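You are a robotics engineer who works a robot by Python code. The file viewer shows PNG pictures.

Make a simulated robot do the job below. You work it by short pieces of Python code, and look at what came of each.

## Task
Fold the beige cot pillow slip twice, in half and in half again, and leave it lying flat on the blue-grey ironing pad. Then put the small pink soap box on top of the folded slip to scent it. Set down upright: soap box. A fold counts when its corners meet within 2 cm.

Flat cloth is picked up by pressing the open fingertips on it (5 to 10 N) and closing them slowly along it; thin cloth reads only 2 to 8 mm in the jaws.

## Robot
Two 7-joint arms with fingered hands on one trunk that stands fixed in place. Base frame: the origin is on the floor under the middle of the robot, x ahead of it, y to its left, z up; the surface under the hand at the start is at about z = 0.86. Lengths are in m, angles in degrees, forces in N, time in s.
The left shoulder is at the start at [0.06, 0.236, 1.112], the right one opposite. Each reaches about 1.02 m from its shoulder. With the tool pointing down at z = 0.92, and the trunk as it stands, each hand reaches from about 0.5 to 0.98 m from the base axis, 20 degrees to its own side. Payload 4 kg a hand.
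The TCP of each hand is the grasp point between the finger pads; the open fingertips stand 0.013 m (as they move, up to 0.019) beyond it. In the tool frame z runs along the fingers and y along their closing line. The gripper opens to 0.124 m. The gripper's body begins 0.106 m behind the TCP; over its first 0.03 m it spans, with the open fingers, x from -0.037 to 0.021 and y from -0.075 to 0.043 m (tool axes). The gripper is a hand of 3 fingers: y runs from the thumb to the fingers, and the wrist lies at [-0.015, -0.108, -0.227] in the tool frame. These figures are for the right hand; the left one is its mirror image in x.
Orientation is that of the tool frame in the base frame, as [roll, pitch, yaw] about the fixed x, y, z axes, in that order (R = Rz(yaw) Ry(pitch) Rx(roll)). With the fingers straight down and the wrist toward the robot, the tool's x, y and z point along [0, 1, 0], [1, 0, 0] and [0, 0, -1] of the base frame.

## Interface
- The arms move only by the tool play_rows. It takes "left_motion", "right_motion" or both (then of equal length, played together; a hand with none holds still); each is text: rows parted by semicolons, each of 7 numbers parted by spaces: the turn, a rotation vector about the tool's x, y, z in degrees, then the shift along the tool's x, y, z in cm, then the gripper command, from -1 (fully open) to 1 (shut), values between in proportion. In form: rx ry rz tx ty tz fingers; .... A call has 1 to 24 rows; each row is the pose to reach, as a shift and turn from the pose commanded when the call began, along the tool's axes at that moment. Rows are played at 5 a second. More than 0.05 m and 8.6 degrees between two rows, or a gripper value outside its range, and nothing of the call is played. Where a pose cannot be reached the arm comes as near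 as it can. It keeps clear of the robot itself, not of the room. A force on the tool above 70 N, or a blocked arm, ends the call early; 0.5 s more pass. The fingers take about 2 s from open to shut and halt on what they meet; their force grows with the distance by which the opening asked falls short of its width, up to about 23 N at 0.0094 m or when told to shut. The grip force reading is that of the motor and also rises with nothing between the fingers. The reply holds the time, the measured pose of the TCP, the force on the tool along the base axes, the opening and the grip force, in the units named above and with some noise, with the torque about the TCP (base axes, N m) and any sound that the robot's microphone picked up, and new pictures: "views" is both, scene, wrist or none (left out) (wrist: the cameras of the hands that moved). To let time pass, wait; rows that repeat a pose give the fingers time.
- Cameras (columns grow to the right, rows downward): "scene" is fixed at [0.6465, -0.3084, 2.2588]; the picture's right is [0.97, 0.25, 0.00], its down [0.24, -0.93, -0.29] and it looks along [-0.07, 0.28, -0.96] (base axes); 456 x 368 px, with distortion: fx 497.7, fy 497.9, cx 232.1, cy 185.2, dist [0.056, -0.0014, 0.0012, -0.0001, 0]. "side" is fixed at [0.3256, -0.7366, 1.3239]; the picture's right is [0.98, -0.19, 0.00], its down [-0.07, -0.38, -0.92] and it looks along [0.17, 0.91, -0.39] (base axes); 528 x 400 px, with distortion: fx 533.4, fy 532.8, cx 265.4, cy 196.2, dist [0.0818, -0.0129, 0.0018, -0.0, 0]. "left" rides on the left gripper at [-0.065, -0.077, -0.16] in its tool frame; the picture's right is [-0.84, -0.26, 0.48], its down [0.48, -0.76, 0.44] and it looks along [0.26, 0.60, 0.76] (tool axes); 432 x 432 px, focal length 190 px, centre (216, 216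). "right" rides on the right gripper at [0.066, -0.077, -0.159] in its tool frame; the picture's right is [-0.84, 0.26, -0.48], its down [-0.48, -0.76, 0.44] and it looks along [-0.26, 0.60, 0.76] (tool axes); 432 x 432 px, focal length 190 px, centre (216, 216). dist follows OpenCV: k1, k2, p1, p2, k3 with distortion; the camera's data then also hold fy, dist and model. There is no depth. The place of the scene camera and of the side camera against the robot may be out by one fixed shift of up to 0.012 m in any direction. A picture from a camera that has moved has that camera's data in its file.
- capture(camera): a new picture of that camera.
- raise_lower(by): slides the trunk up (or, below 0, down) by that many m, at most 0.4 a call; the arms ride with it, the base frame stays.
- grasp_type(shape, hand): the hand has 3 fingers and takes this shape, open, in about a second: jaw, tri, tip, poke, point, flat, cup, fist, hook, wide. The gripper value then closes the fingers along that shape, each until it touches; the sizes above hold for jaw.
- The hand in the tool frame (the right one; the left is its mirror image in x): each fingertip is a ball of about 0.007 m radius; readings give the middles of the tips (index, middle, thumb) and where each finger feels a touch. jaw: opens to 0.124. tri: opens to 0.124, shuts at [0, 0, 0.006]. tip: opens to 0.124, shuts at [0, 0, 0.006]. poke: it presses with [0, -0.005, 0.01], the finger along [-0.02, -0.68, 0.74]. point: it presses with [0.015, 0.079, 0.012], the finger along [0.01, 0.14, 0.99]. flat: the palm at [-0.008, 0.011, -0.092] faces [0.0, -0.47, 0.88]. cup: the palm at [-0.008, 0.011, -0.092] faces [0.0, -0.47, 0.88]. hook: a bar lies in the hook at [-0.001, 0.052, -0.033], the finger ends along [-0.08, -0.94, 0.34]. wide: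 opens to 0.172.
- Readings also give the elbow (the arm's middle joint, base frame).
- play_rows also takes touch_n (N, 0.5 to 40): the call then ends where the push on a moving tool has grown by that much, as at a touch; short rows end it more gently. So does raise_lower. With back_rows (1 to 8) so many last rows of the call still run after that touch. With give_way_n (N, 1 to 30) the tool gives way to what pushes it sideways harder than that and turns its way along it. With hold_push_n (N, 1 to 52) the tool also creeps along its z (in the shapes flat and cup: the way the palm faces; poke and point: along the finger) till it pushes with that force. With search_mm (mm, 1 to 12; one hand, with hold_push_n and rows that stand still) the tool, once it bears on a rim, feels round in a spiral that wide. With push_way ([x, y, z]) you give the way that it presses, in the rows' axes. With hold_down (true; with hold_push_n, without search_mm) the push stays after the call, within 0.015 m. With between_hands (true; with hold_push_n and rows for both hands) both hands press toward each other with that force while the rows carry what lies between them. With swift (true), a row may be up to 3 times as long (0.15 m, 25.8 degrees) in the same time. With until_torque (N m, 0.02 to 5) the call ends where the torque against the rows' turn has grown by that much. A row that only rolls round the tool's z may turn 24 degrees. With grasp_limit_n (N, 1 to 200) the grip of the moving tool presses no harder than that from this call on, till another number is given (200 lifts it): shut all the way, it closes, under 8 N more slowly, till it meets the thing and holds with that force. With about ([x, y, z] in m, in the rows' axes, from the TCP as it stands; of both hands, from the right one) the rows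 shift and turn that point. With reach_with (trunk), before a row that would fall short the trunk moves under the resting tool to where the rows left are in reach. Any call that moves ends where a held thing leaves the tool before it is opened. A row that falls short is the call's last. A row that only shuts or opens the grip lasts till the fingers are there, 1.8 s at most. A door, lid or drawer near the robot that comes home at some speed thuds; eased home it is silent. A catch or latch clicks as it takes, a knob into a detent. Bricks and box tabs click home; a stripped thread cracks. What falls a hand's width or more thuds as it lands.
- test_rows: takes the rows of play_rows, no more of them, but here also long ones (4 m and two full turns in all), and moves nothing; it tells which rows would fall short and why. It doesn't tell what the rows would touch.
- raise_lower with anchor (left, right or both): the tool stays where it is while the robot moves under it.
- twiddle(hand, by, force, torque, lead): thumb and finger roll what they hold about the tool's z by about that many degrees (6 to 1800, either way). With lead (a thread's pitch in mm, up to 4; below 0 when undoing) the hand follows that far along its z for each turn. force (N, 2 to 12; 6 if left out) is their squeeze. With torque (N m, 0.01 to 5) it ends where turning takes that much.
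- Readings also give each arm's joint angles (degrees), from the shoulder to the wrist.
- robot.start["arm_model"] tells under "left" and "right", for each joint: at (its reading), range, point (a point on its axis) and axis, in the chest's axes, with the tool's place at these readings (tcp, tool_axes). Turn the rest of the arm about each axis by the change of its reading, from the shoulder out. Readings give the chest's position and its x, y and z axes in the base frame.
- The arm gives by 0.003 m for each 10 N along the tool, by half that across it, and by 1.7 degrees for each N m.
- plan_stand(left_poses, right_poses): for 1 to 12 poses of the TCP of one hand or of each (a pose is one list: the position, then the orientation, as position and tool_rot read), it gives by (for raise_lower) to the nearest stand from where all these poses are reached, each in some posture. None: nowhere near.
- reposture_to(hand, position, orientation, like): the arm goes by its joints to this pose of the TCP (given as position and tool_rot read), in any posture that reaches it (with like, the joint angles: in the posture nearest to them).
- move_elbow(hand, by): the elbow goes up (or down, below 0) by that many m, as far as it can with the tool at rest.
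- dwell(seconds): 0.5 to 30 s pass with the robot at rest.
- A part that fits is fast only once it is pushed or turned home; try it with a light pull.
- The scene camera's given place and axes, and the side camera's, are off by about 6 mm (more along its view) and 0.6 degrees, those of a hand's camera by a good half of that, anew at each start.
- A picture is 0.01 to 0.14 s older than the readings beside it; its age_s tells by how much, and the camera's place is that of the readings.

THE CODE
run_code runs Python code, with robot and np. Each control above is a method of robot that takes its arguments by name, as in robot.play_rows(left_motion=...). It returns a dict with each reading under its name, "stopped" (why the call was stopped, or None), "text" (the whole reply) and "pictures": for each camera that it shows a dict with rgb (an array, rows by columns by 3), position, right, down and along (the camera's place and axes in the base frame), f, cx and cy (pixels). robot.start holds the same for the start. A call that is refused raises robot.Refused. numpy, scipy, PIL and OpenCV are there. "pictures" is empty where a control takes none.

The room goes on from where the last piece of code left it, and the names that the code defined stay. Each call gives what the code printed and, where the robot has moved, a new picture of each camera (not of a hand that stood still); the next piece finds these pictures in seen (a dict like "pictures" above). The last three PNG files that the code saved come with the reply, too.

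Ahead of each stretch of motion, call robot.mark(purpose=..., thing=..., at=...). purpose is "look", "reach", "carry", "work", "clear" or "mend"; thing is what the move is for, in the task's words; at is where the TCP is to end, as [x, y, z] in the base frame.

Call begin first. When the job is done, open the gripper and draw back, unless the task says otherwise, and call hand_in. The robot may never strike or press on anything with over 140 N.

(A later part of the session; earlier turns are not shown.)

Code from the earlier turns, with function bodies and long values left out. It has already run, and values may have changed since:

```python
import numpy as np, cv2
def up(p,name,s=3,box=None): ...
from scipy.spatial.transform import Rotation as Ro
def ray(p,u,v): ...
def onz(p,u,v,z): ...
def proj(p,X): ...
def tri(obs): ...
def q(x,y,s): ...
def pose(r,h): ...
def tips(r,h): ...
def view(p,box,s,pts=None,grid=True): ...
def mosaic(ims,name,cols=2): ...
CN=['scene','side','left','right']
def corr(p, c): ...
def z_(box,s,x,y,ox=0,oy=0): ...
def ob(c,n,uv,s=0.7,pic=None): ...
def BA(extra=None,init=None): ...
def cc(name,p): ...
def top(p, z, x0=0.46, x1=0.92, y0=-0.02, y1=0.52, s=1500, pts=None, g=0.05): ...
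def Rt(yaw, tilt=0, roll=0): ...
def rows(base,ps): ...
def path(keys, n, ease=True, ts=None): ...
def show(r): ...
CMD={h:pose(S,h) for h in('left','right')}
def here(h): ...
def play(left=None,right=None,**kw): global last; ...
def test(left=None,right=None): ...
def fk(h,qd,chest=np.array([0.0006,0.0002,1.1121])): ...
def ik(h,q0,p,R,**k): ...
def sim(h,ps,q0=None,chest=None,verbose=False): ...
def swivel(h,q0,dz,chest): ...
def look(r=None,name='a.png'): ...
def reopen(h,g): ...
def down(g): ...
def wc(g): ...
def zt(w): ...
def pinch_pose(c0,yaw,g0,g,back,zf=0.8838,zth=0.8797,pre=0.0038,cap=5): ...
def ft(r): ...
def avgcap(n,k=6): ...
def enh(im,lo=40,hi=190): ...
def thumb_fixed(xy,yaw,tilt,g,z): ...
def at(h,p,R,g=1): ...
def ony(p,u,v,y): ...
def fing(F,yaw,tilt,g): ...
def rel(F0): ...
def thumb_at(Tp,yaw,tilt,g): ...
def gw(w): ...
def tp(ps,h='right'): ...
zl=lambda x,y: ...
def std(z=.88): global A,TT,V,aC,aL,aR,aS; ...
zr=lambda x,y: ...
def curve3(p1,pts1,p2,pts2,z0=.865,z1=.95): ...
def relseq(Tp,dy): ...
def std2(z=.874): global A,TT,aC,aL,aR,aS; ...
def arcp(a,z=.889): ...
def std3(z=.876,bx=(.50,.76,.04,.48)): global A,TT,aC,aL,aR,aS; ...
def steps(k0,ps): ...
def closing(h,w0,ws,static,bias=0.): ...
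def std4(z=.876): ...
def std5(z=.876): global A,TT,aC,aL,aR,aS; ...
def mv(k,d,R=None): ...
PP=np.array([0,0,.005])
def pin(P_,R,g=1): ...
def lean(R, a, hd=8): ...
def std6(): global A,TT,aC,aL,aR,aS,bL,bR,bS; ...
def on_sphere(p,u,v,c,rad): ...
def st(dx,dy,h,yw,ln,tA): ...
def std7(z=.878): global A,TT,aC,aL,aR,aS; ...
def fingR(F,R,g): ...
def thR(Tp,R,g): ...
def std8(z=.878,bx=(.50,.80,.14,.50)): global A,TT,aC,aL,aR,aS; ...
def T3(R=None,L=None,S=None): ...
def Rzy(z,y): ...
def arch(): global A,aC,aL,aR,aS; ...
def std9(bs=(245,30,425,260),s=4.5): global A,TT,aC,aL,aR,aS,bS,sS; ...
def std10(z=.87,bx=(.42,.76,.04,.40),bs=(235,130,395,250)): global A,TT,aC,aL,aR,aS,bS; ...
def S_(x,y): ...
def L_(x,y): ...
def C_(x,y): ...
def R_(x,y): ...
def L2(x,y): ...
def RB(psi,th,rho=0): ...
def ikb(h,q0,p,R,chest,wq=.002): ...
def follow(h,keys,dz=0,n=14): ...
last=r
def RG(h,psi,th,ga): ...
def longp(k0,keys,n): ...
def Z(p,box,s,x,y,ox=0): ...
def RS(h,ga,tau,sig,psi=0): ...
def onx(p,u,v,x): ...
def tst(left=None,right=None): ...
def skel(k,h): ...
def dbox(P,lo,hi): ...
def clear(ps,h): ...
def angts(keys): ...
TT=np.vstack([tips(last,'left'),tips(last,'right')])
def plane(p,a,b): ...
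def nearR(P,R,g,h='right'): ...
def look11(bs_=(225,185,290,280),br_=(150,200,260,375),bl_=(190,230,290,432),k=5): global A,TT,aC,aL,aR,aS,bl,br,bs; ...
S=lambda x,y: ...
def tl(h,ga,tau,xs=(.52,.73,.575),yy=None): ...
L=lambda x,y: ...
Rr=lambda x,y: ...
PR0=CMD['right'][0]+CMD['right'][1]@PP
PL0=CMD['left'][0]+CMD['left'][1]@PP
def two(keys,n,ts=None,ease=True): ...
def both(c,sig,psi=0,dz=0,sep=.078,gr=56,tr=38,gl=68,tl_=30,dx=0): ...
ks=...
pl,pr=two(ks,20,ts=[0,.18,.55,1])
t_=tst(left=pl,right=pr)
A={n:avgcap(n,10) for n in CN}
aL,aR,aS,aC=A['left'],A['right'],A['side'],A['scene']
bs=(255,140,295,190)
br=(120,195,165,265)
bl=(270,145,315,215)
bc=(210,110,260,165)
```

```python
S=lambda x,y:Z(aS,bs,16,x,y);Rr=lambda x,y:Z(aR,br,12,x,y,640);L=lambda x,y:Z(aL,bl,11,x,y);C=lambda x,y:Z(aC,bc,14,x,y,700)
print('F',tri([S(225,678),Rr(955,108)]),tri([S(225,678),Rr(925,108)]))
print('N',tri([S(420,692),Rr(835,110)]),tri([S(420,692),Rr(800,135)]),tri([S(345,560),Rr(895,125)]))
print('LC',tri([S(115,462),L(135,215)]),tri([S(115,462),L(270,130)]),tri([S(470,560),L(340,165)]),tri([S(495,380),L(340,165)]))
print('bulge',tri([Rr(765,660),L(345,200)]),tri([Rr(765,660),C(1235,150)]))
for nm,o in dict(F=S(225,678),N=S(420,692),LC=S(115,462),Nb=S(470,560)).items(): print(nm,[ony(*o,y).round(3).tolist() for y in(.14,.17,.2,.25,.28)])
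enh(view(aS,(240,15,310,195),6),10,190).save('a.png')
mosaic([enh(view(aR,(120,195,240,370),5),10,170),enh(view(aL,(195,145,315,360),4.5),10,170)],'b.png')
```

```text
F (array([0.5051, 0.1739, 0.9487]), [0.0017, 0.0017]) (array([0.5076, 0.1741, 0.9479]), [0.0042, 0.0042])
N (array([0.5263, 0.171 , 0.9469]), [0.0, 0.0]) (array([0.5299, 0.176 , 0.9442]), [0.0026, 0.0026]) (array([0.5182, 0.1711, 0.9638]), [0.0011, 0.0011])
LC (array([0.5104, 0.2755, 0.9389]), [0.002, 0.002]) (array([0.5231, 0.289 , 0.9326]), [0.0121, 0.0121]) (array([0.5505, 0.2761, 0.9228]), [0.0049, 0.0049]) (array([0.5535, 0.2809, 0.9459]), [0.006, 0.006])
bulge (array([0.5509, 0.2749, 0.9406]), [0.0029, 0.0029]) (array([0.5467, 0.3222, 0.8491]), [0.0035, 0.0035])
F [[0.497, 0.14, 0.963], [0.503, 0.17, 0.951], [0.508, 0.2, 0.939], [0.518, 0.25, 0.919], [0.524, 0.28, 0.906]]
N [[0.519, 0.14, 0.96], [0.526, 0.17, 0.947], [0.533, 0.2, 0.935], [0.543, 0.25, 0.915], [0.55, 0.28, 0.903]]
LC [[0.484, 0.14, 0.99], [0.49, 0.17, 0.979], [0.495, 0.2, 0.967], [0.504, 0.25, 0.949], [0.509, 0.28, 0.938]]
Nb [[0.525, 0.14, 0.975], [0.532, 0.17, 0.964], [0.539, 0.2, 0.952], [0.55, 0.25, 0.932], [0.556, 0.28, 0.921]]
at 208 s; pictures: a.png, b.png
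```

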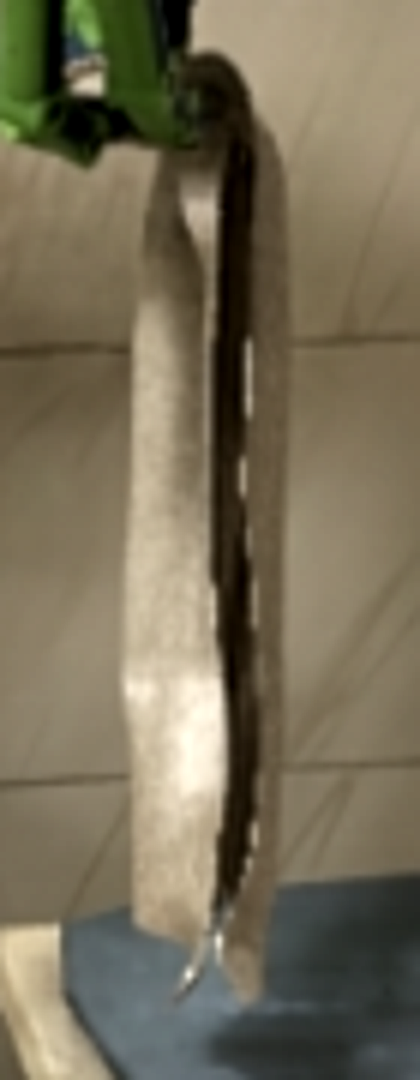

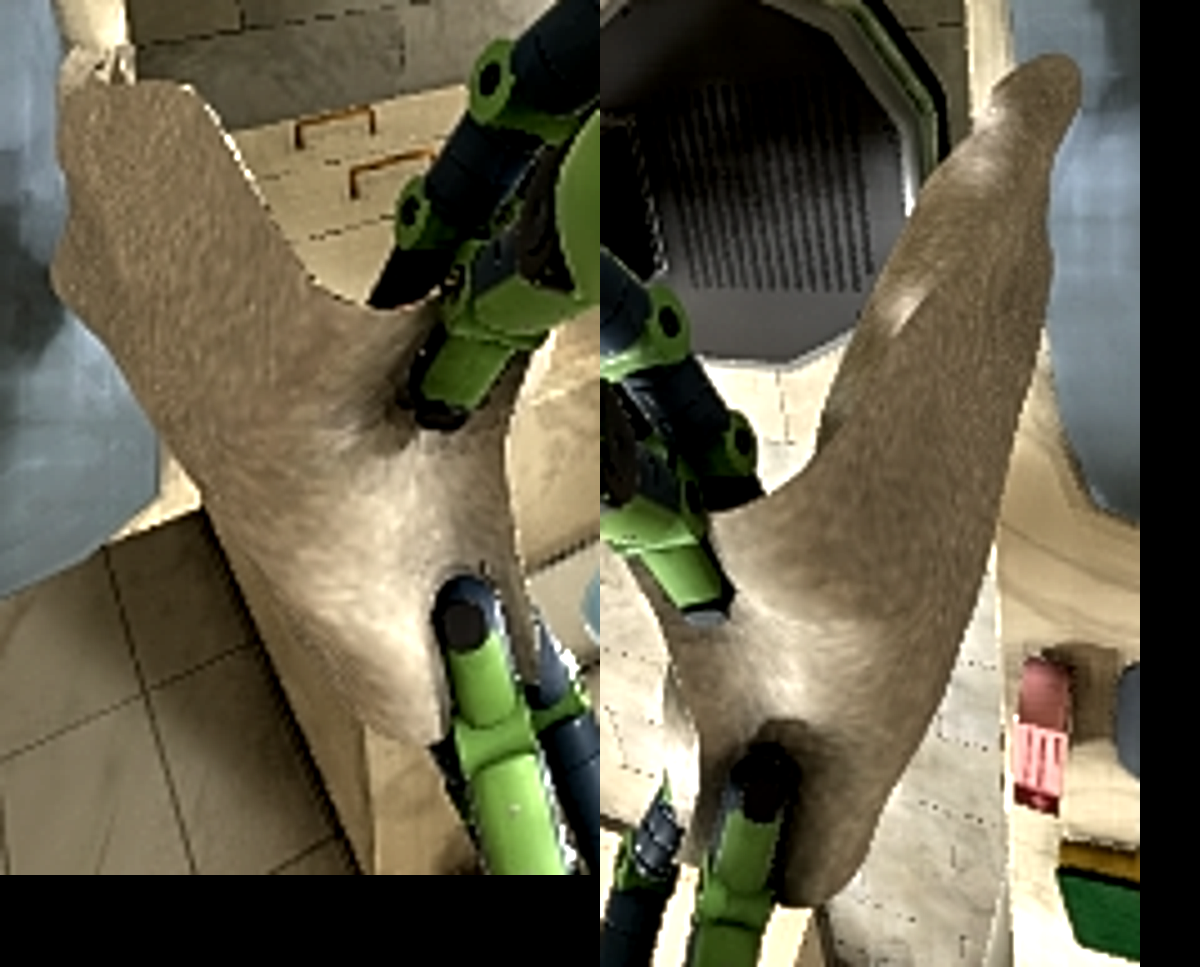

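```python
ks=[both([.512,.21,1.175],-22,dz=0),both([.532,.21,1.147],-19,dz=.002),both([.562,.21,1.133],-15,dz=.002),both([.602,.21,1.112],-11,dz=.002),both([.66,.21,1.07],-5,dz=.001),both([.70,.21,1.03],0,dz=0)]
pl,pr=two(ks,20)
print(steps(here('left'),pl),steps(here('right'),pr));t_=tst(left=pl,right=pr);print(t_)
print([skel(k,'left')[0][-1].round(3).tolist() for k in pl[::4]])
if 'every row' in t_:
    robot.mark(purpose='work',thing='pillow slip',at=list(map(float,pr[-1][0])))
    r=play(left=pl,right=pr)
def look12(bs_=(265,95,395,240),s=7,k=5,bx=(.50,.82,.08,.38)):
    global A,aL,aR,aS,aC,TT,bs,sS
    bs,sS=bs_,s
    A={n:avgcap(n,k) for n in CN};aL,aR,aS,aC=A['left'],A['right'],A['side'],A['scene']
    TT=np.vstack([tips(last,'left'),tips(last,'right')]);print(TT)
    enh(view(aS,bs,s),5,190).save('a.png')
    mosaic([enh(view(aR,(0,0,432,432),1.9),10,160),enh(view(aL,(0,0,432,432),1.9),10,170)],'b.png')
    enh(top(aC,.876,*bx,3000,None,.02),10,200).save('c.png')
look12()
```

```text
(np.float64(0.0191), np.float64(2.2)) (np.float64(0.0194), np.float64(2.2))
every row is in reach
[[0.525, 0.38, 1.43], [0.528, 0.38, 1.387], [0.556, 0.38, 1.349], [0.596, 0.38, 1.306], [0.622, 0.38, 1.262]]
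t 213.0 stopped None
left [0.6989, 0.2551, 1.0315] [-120.2, 0.1, -158.1] F [0.2, -0.7, 0.3] w 0.0 gf 23.1 
    tips [[-0.0079, -0.0025, 0.0041], [0.0081, 0.0065, 0.008], [0.0068, -0.0042, 0.0061]] q [-23.0, 50.8, -54.7, 92.9, -125.6, -56.6, -119.2] elb [0.3693, 0.2254, 1.4596]
right [0.6983, 0.1677, 1.0318] [-128.0, 0.1, -34.4] F [0.3, 0.0, 0.5] w 0.0003 gf 23.2 
    tips [[0.0078, -0.0013, 0.0048], [-0.01, 0.0077, 0.0078], [-0.0055, -0.0066, 0.0061]] q [3.7, 76.7, 62.3, 78.9, -81.3, 70.4, -165.4] elb [0.4537, -0.2529, 1.2839]
[[0.708  0.2536 1.0316]
 [0.6928 0.2487 1.0218]
 [0.6953 0.2457 1.032 ]
 [0.7073 0.1671 1.0299]
 [0.6908 0.1745 1.0209]
 [0.6988 0.1781 1.0333]]
at 213 s; pictures: scene, right, left, side, a.png, b.png, c.png
```

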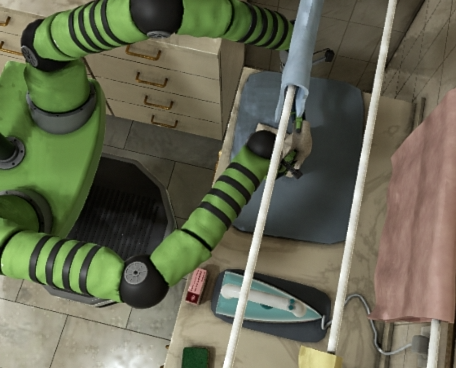

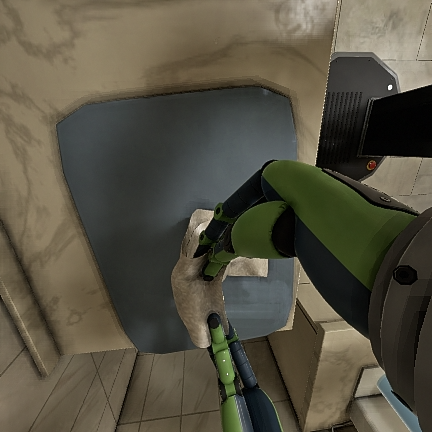

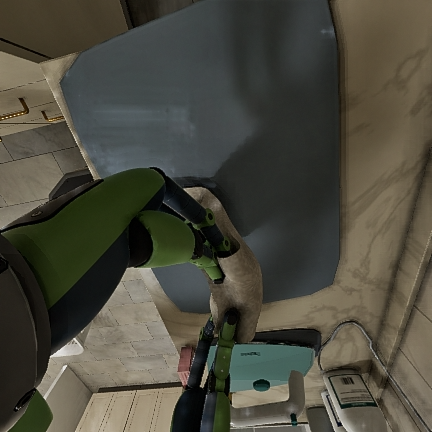

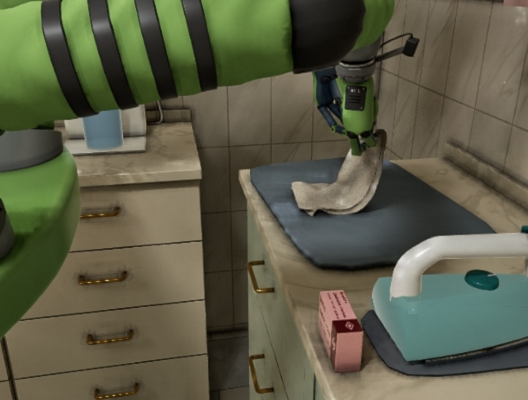

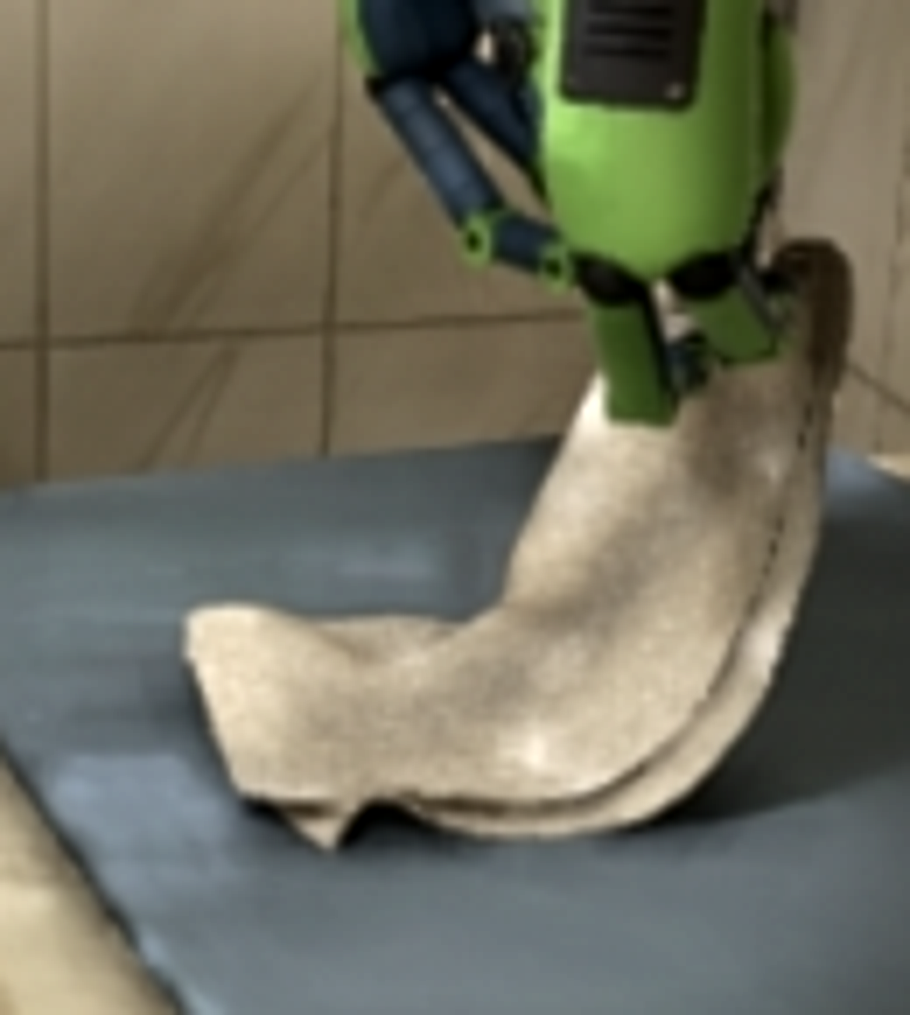

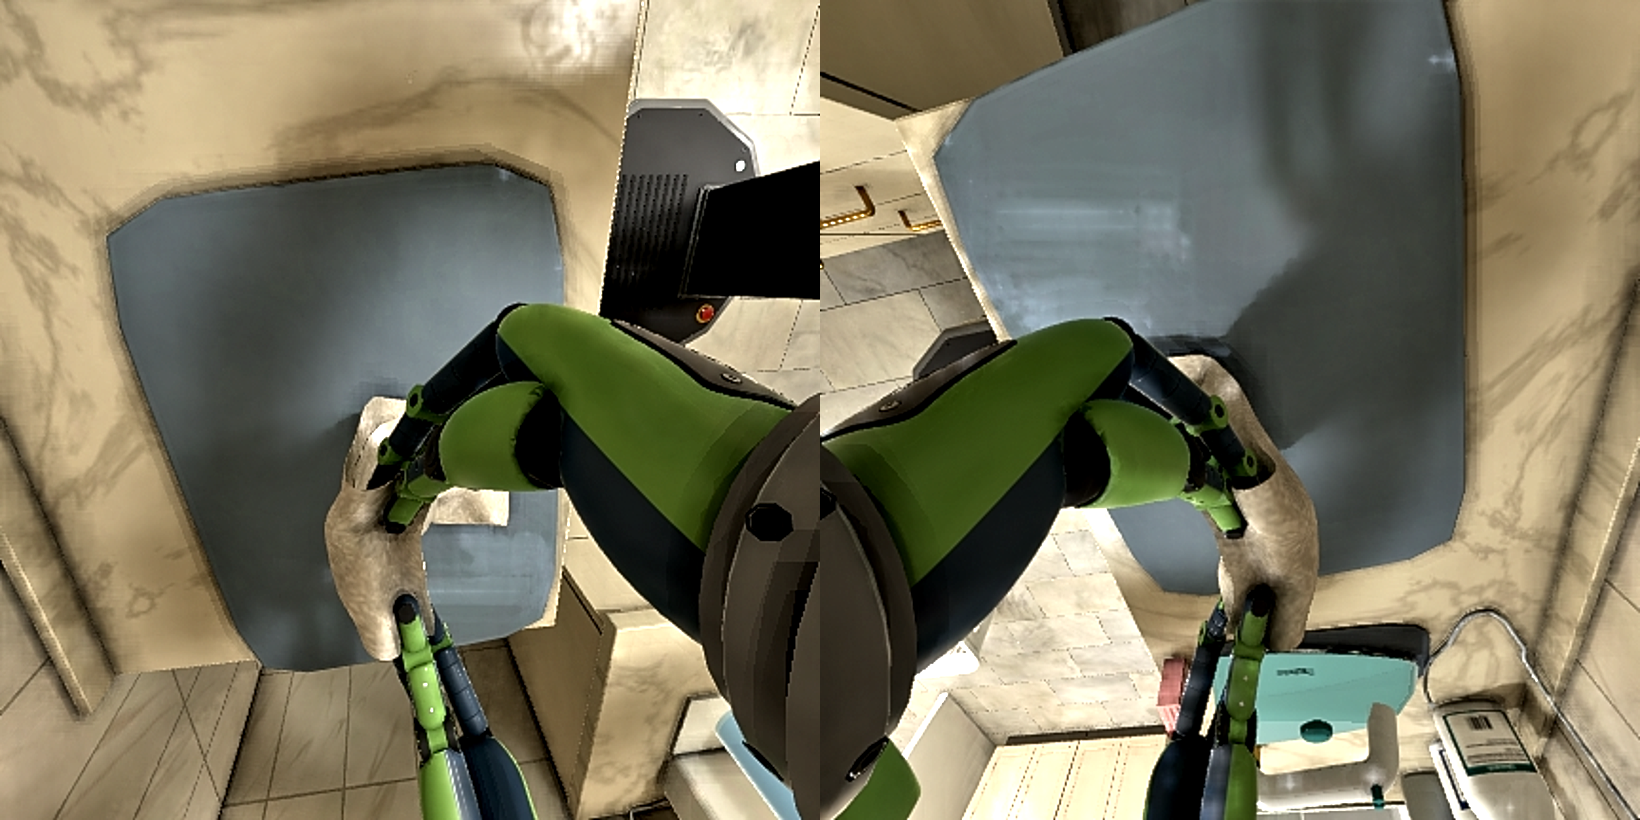

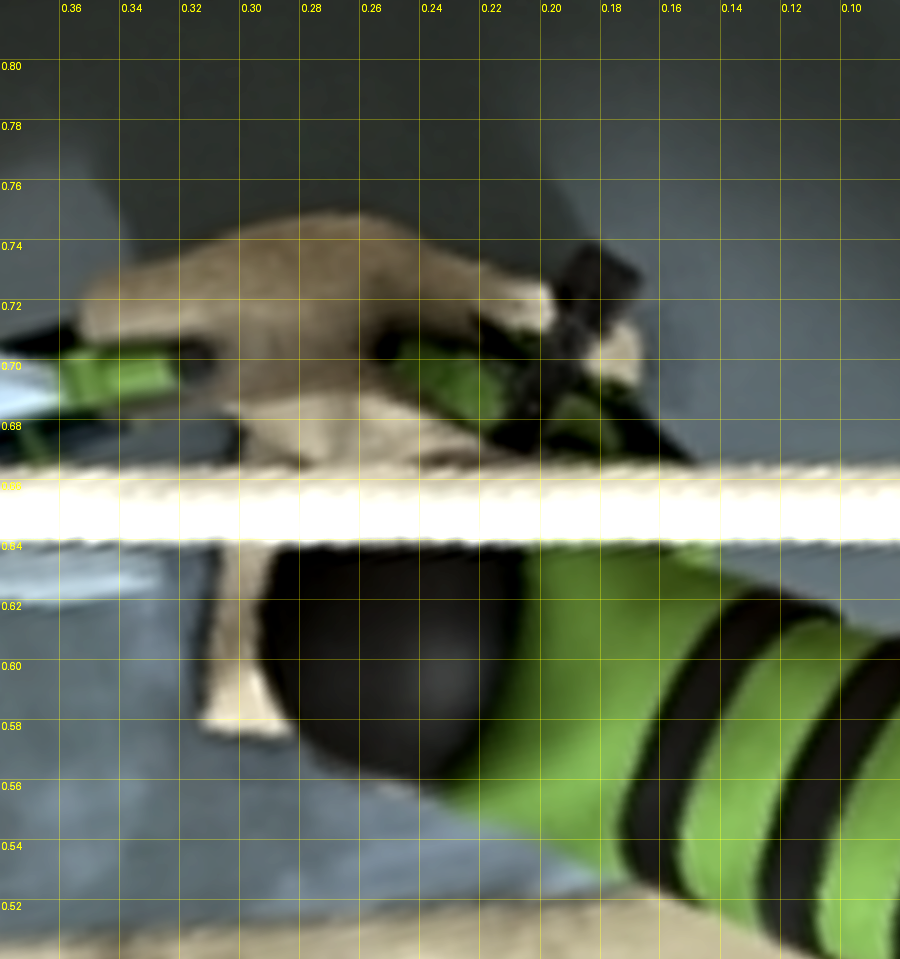

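```python
aS=avgcap('side',14)
bs=(285,175,365,222)
enh(view(aS,bs,14),10,200).save('a.png')
S=lambda x,y:Z(aS,(265,95),7,x,y)
for nm,o in dict(F=S(240,797),Ntip=S(335,852),arch=S(375,802),Nedge=S(520,838),Fedge=S(520,808),Nleft=S(275,812)).items(): print(nm,[onz(*o,z).round(3).tolist() for z in(.873,.88,.89)])
enh(view(aR,(170,195,280,290),9),10,170).save('b.png')
```

```text
F [[0.572, 0.209, 0.873], [0.568, 0.194, 0.88], [0.563, 0.173, 0.89]]
Ntip [[0.589, 0.168, 0.873], [0.585, 0.154, 0.88], [0.579, 0.133, 0.89]]
arch [[0.609, 0.199, 0.873], [0.605, 0.184, 0.88], [0.599, 0.163, 0.89]]
Nedge [[0.643, 0.168, 0.873], [0.638, 0.153, 0.88], [0.631, 0.133, 0.89]]
Fedge [[0.649, 0.187, 0.873], [0.644, 0.172, 0.88], [0.637, 0.152, 0.89]]
Nleft [[0.58, 0.197, 0.873], [0.576, 0.182, 0.88], [0.57, 0.161, 0.89]]
at 213 s; pictures: a.png, b.png
```

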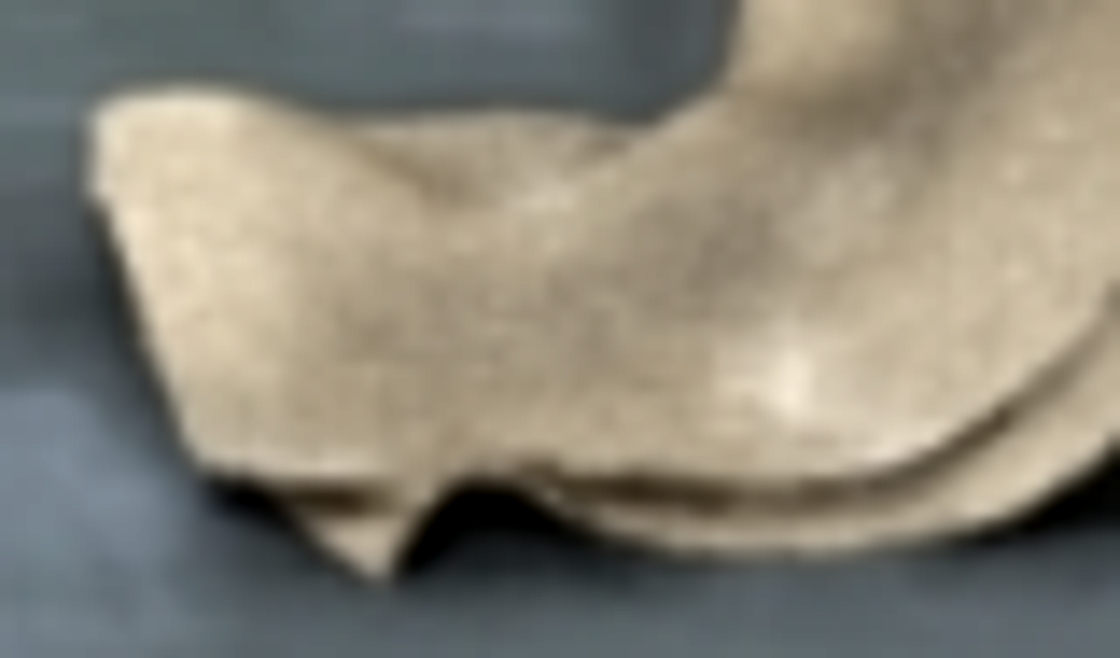

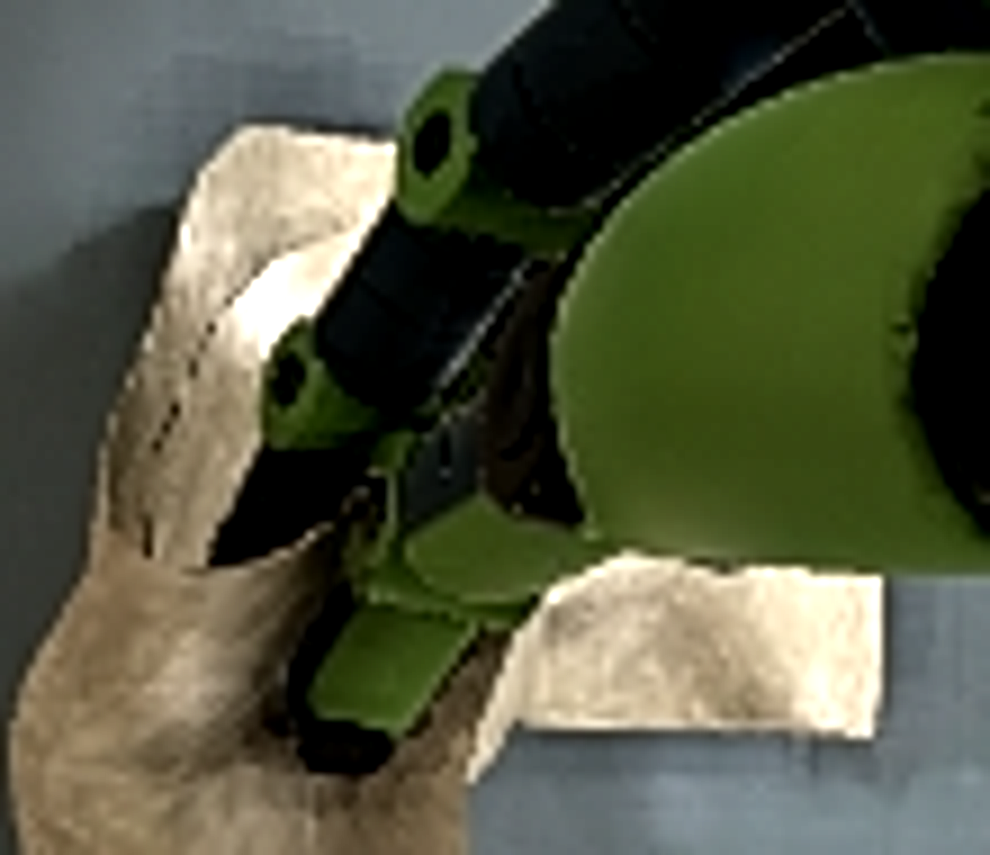

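```python
ks=[both([.718,.192,1.032],5,psi=-4),both([.742,.172,1.032],10,psi=-8)]
pl,pr=two(ks,8)
print(steps(here('left'),pl),steps(here('right'),pr));t_=tst(left=pl,right=pr);print(t_)
if 'every row' in t_:
    robot.mark(purpose='work',thing='pillow slip',at=list(map(float,pr[-1][0])))
    r=play(left=pl,right=pr)
look12((285,110,415,240),7,8)
```

```text
(np.float64(0.0101), np.float64(2.2)) (np.float64(0.0085), np.float64(2.2))
every row is in reach
t 215.5 stopped None
left [0.7469, 0.2154, 1.0335] [-116.7, 9.3, -165.9] F [-0.4, -0.6, -0.6] w 0.0 gf 23.0 
    tips [[-0.0079, -0.0025, 0.0041], [0.0081, 0.0065, 0.008], [0.0068, -0.0042, 0.0061]] q [-20.1, 52.7, -48.2, 87.2, -121.1, -52.0, -128.7] elb [0.3804, 0.2265, 1.4462]
right [0.7317, 0.1299, 1.035] [-122.1, -8.2, -42.6] F [0.9, 0.1, -0.2] w 0.0003 gf 23.2 
    tips [[0.0078, -0.0013, 0.0048], [-0.01, 0.0077, 0.0078], [-0.0055, -0.0066, 0.0061]] q [5.5, 72.6, 57.3, 84.8, -91.4, 64.1, -152.9] elb [0.4475, -0.2741, 1.3006]
[[0.7556 0.2126 1.0352]
 [0.7417 0.2097 1.0229]
 [0.742  0.2066 1.0334]
 [0.7408 0.128  1.0347]
 [0.7272 0.1374 1.023 ]
 [0.7333 0.1402 1.0365]]
at 216 s; pictures: scene, right, left, side, a.png, b.png, c.png
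```

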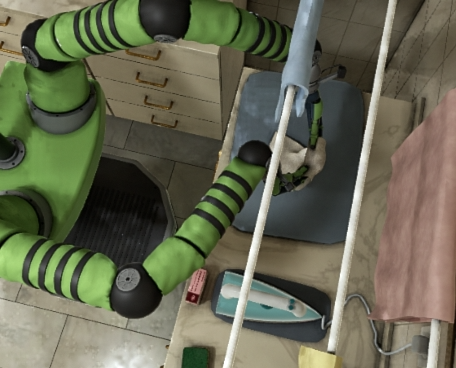

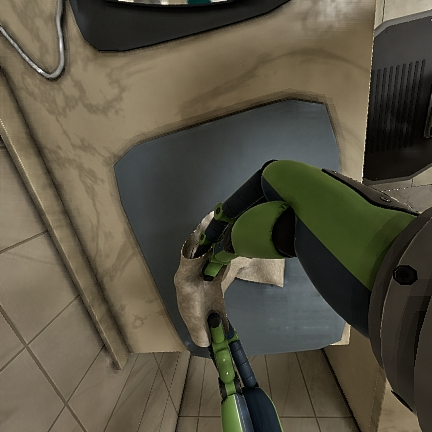

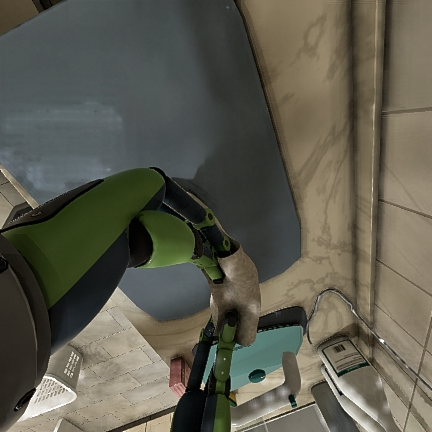

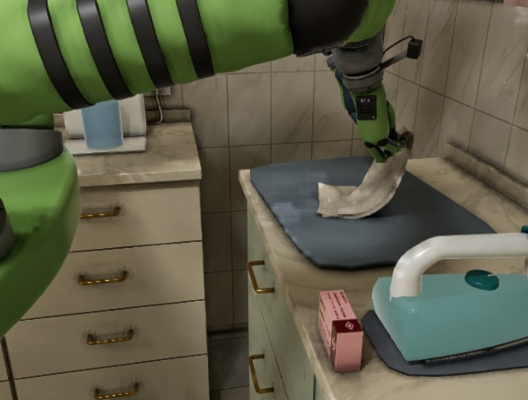

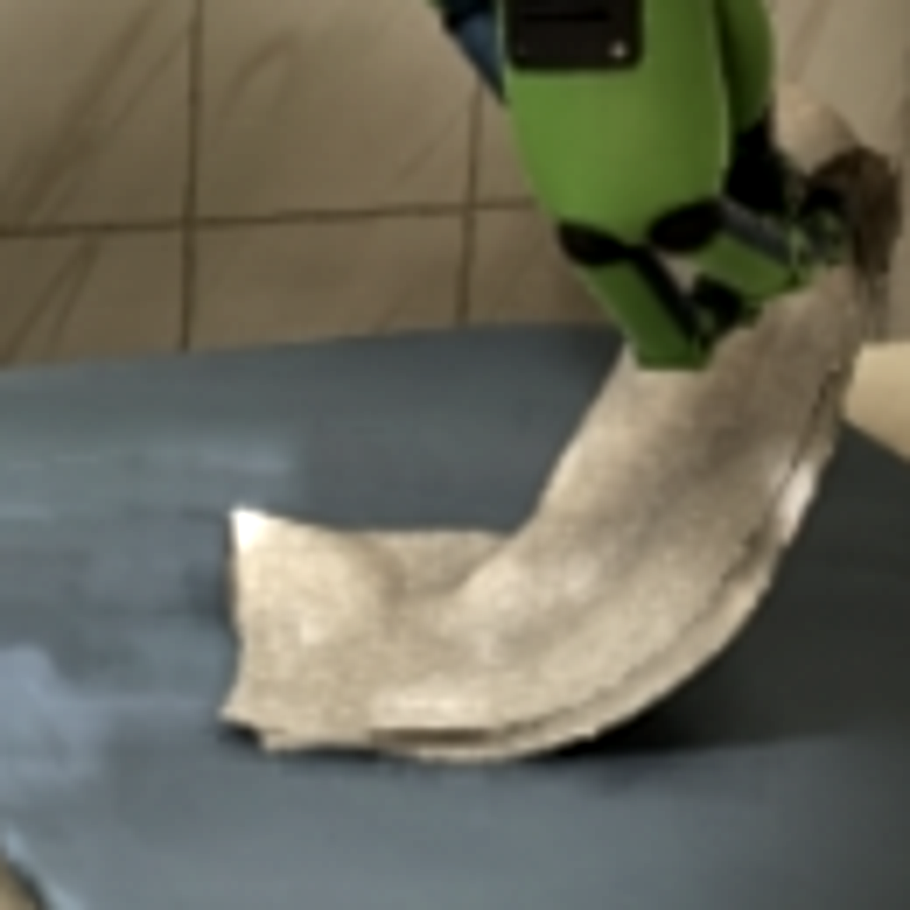

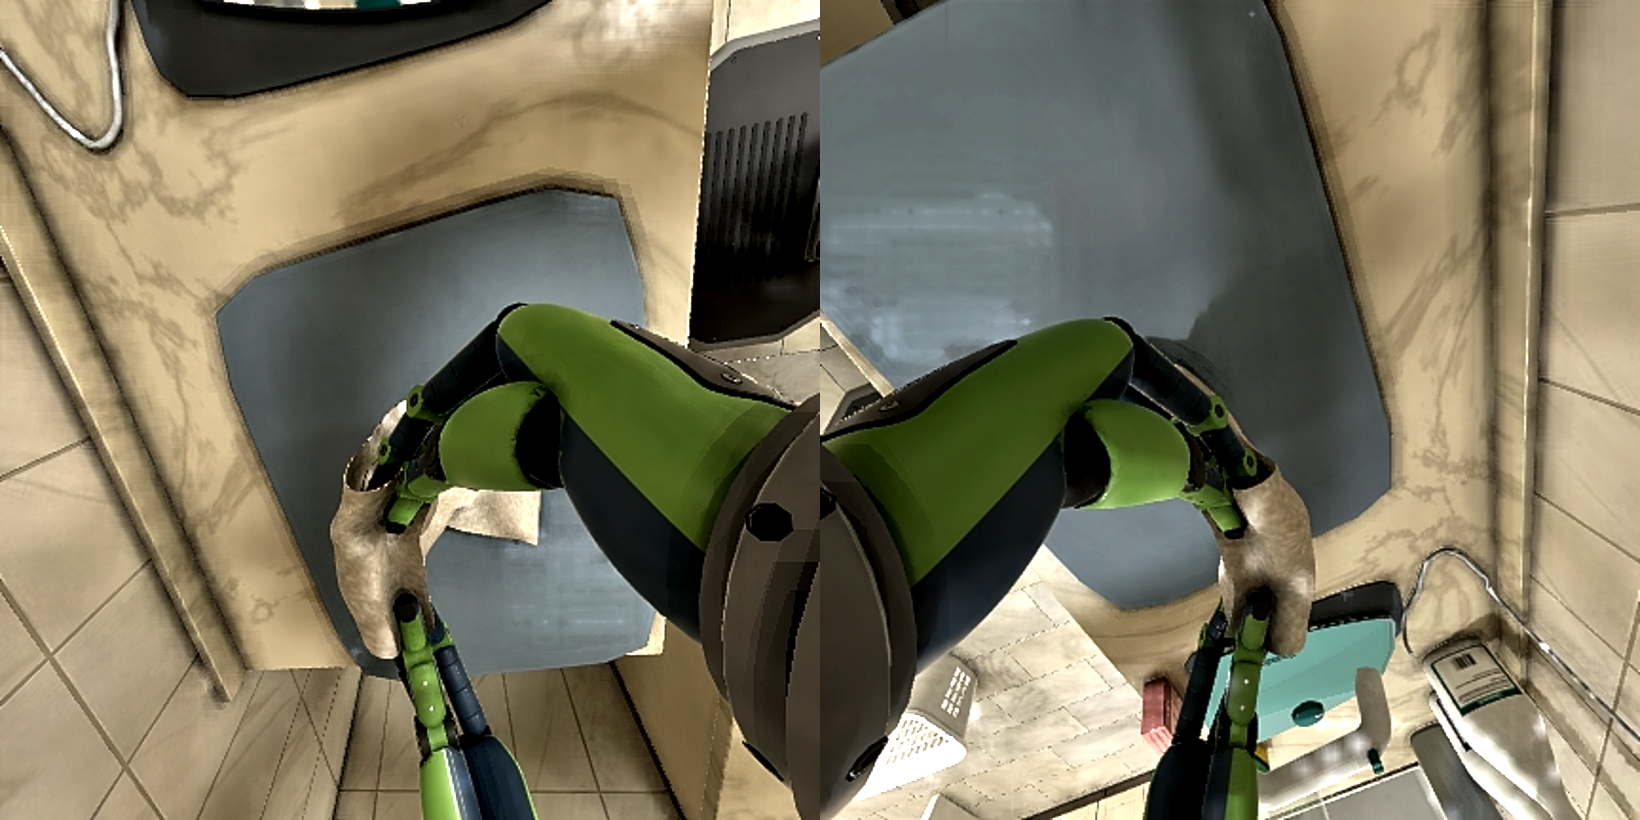

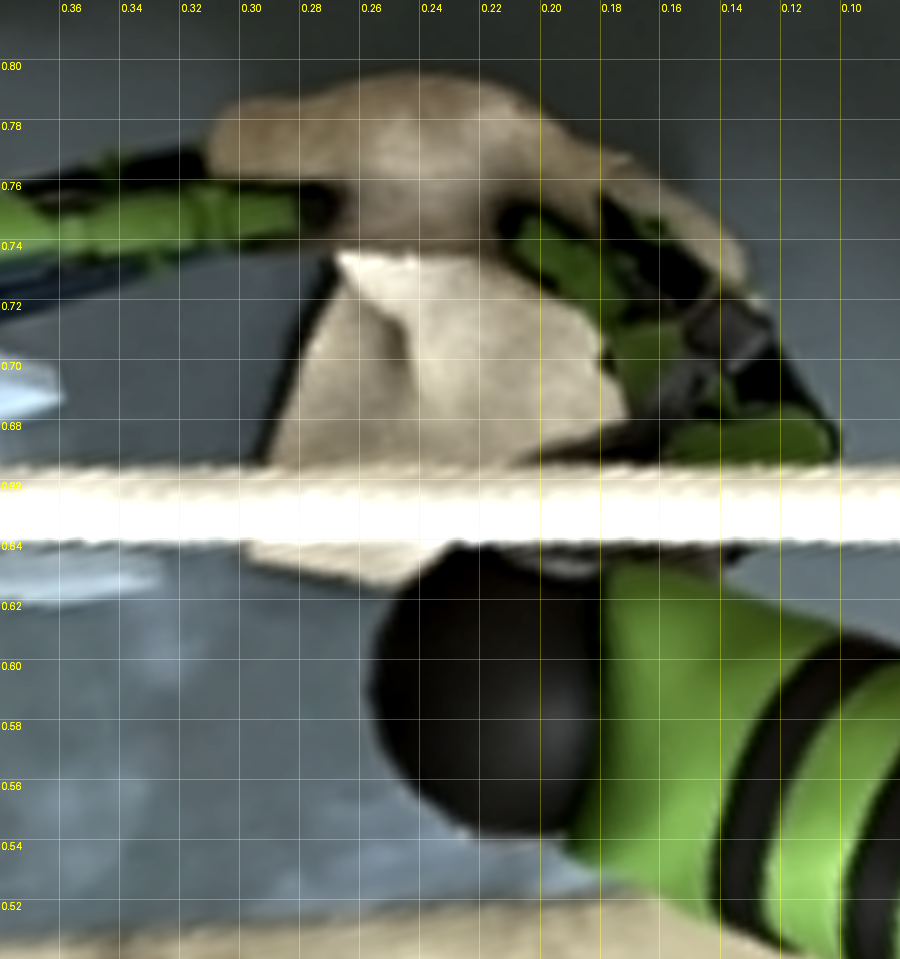

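```python
aS=avgcap('side',14)
bs2=(308,175,368,225);br=(225,245,300,300)
enh(view(aS,bs2,17),10,200).save('a.png');enh(view(aR,br,12),10,170).save('b.png')
S=lambda x,y:Z(aS,(285,110),7,x,y)
for nm,o in dict(F=S(220,715),N=S(265,750),Nedge=S(470,762),Fedge=S(450,728),LCtop=S(233,510),LClow=S(235,600)).items(): print(nm,[onz(*o,z).round(3).tolist() for z in(.873,.877,.881,.89,.90)])
print(tri([S(233,510),Z(aR,(0,0),1.9,538,545)]))
```

```text
F [[0.602, 0.187, 0.873], [0.599, 0.179, 0.877], [0.597, 0.171, 0.881], [0.591, 0.152, 0.89], [0.585, 0.131, 0.9]]
N [[0.608, 0.163, 0.873], [0.605, 0.155, 0.877], [0.603, 0.146, 0.881], [0.597, 0.128, 0.89], [0.591, 0.108, 0.9]]
Nedge [[0.661, 0.145, 0.873], [0.658, 0.137, 0.877], [0.655, 0.129, 0.881], [0.649, 0.111, 0.89], [0.641, 0.091, 0.9]]
Fedge [[0.663, 0.167, 0.873], [0.66, 0.159, 0.877], [0.657, 0.151, 0.881], [0.65, 0.133, 0.89], [0.643, 0.112, 0.9]]
LCtop [[0.648, 0.339, 0.873], [0.646, 0.33, 0.877], [0.643, 0.32, 0.881], [0.636, 0.298, 0.89], [0.629, 0.274, 0.9]]
LClow [[0.629, 0.267, 0.873], [0.626, 0.258, 0.877], [0.623, 0.249, 0.881], [0.617, 0.229, 0.89], [0.611, 0.206, 0.9]]
(array([0.6354, 0.292 , 0.8917]), [0.0011, 0.0011])
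at 216 s; pictures: a.png, b.png
```

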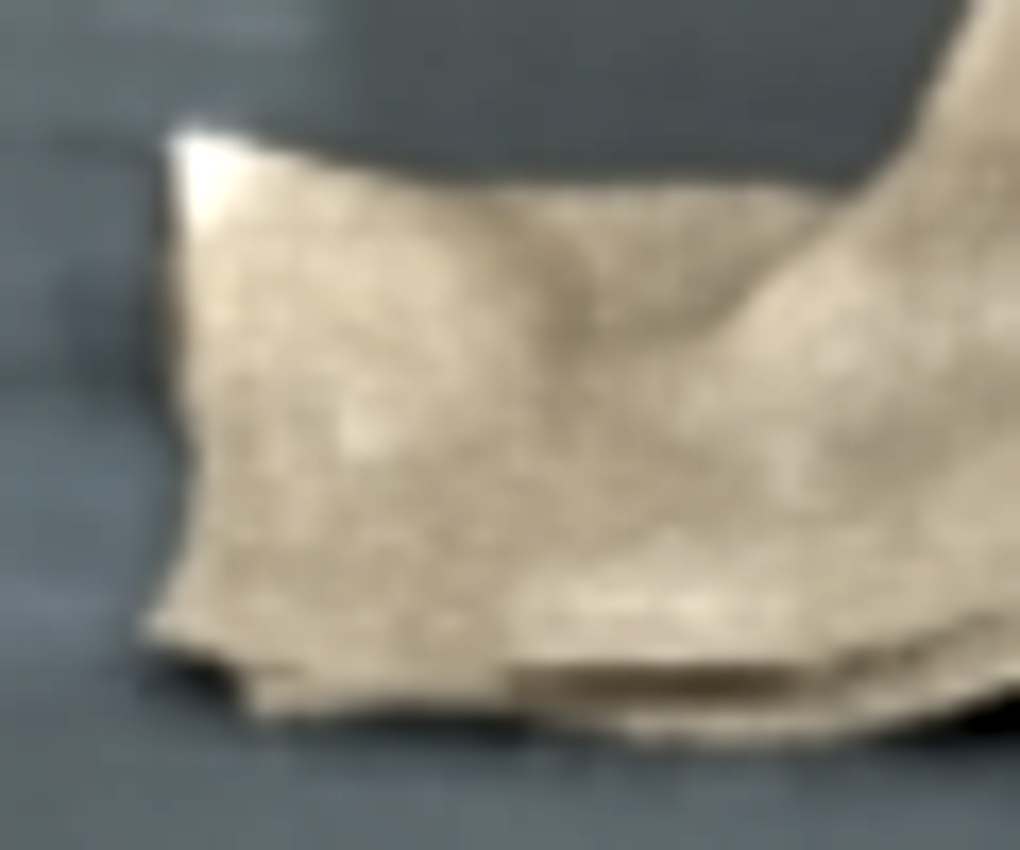

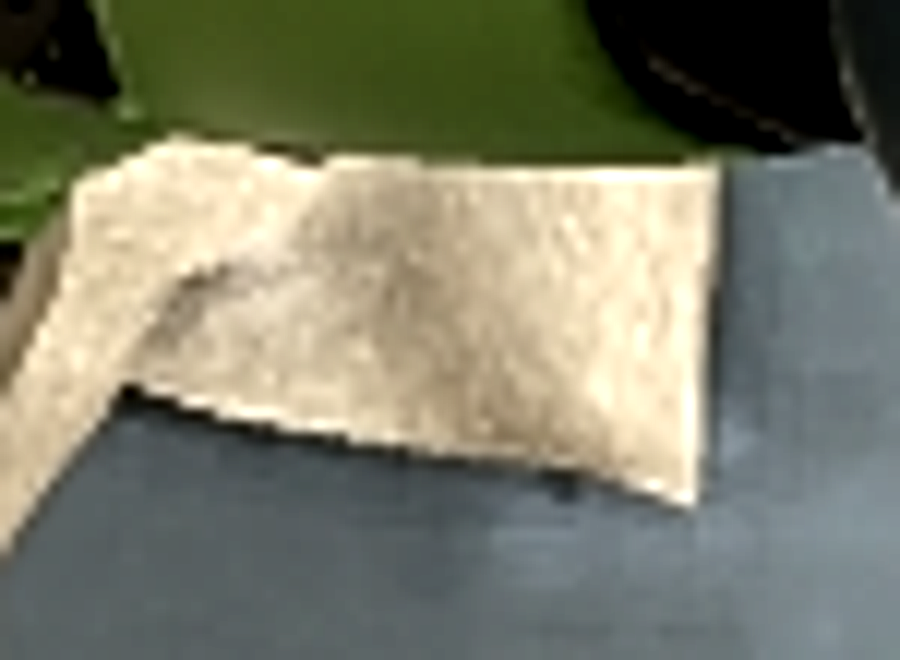

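```python
ks=[both([.770,.166,1.010],10,psi=-11,dx=-.002),both([.790,.166,.980],10,psi=-13,dx=-.004)]
pl,pr=two(ks,7)
print(steps(here('left'),pl),steps(here('right'),pr));t_=tst(left=pl,right=pr);print(t_)
print(skel(pl[-1],'left')[0][-2:],skel(pr[-1],'right')[0][-2:])
if 'every row' in t_:
    robot.mark(purpose='work',thing='pillow slip',at=list(map(float,pr[-1][0])))
    r=play(left=pl,right=pr)
look12((295,120,445,240),7,8,(.54,.86,.06,.36))
```

```text
(np.float64(0.0135), np.float64(1.1)) (np.float64(0.0131), np.float64(1.1))
every row is in reach
[[0.8203 0.3229 1.1303]
 [0.7246 0.3552 1.1744]] [[0.7409 0.0298 1.1407]
 [0.6504 0.0678 1.191 ]]
t 217.4 stopped None
left [0.7972, 0.21, 0.9818] [-116.6, 9.2, -170.9] F [-0.7, 0.3, -0.1] w 0.0 gf 23.1 
    tips [[-0.0079, -0.0025, 0.0041], [0.0081, 0.0065, 0.008], [0.0068, -0.0042, 0.0061]] q [-12.6, 63.5, -44.8, 70.4, -121.5, -56.8, -127.5] elb [0.4271, 0.2358, 1.3734]
right [0.7774, 0.1253, 0.9812] [-122.3, -8.1, -47.3] F [0.8, 1.2, 0.4] w 0.0003 gf 22.8 
    tips [[0.0078, -0.0013, 0.0048], [-0.01, 0.0077, 0.0078], [-0.0055, -0.0066, 0.0061]] q [3.9, 79.2, 54.8, 74.9, -94.3, 62.4, -153.3] elb [0.4553, -0.2475, 1.2602]
[[0.8056 0.2065 0.9835]
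 [0.7915 0.2048 0.9712]
 [0.7916 0.2017 0.9817]
 [0.7863 0.1227 0.9808]
 [0.7735 0.1332 0.9692]
 [0.7799 0.1354 0.9827]]
at 217 s; pictures: scene, right, left, side, a.png, b.png, c.png
```

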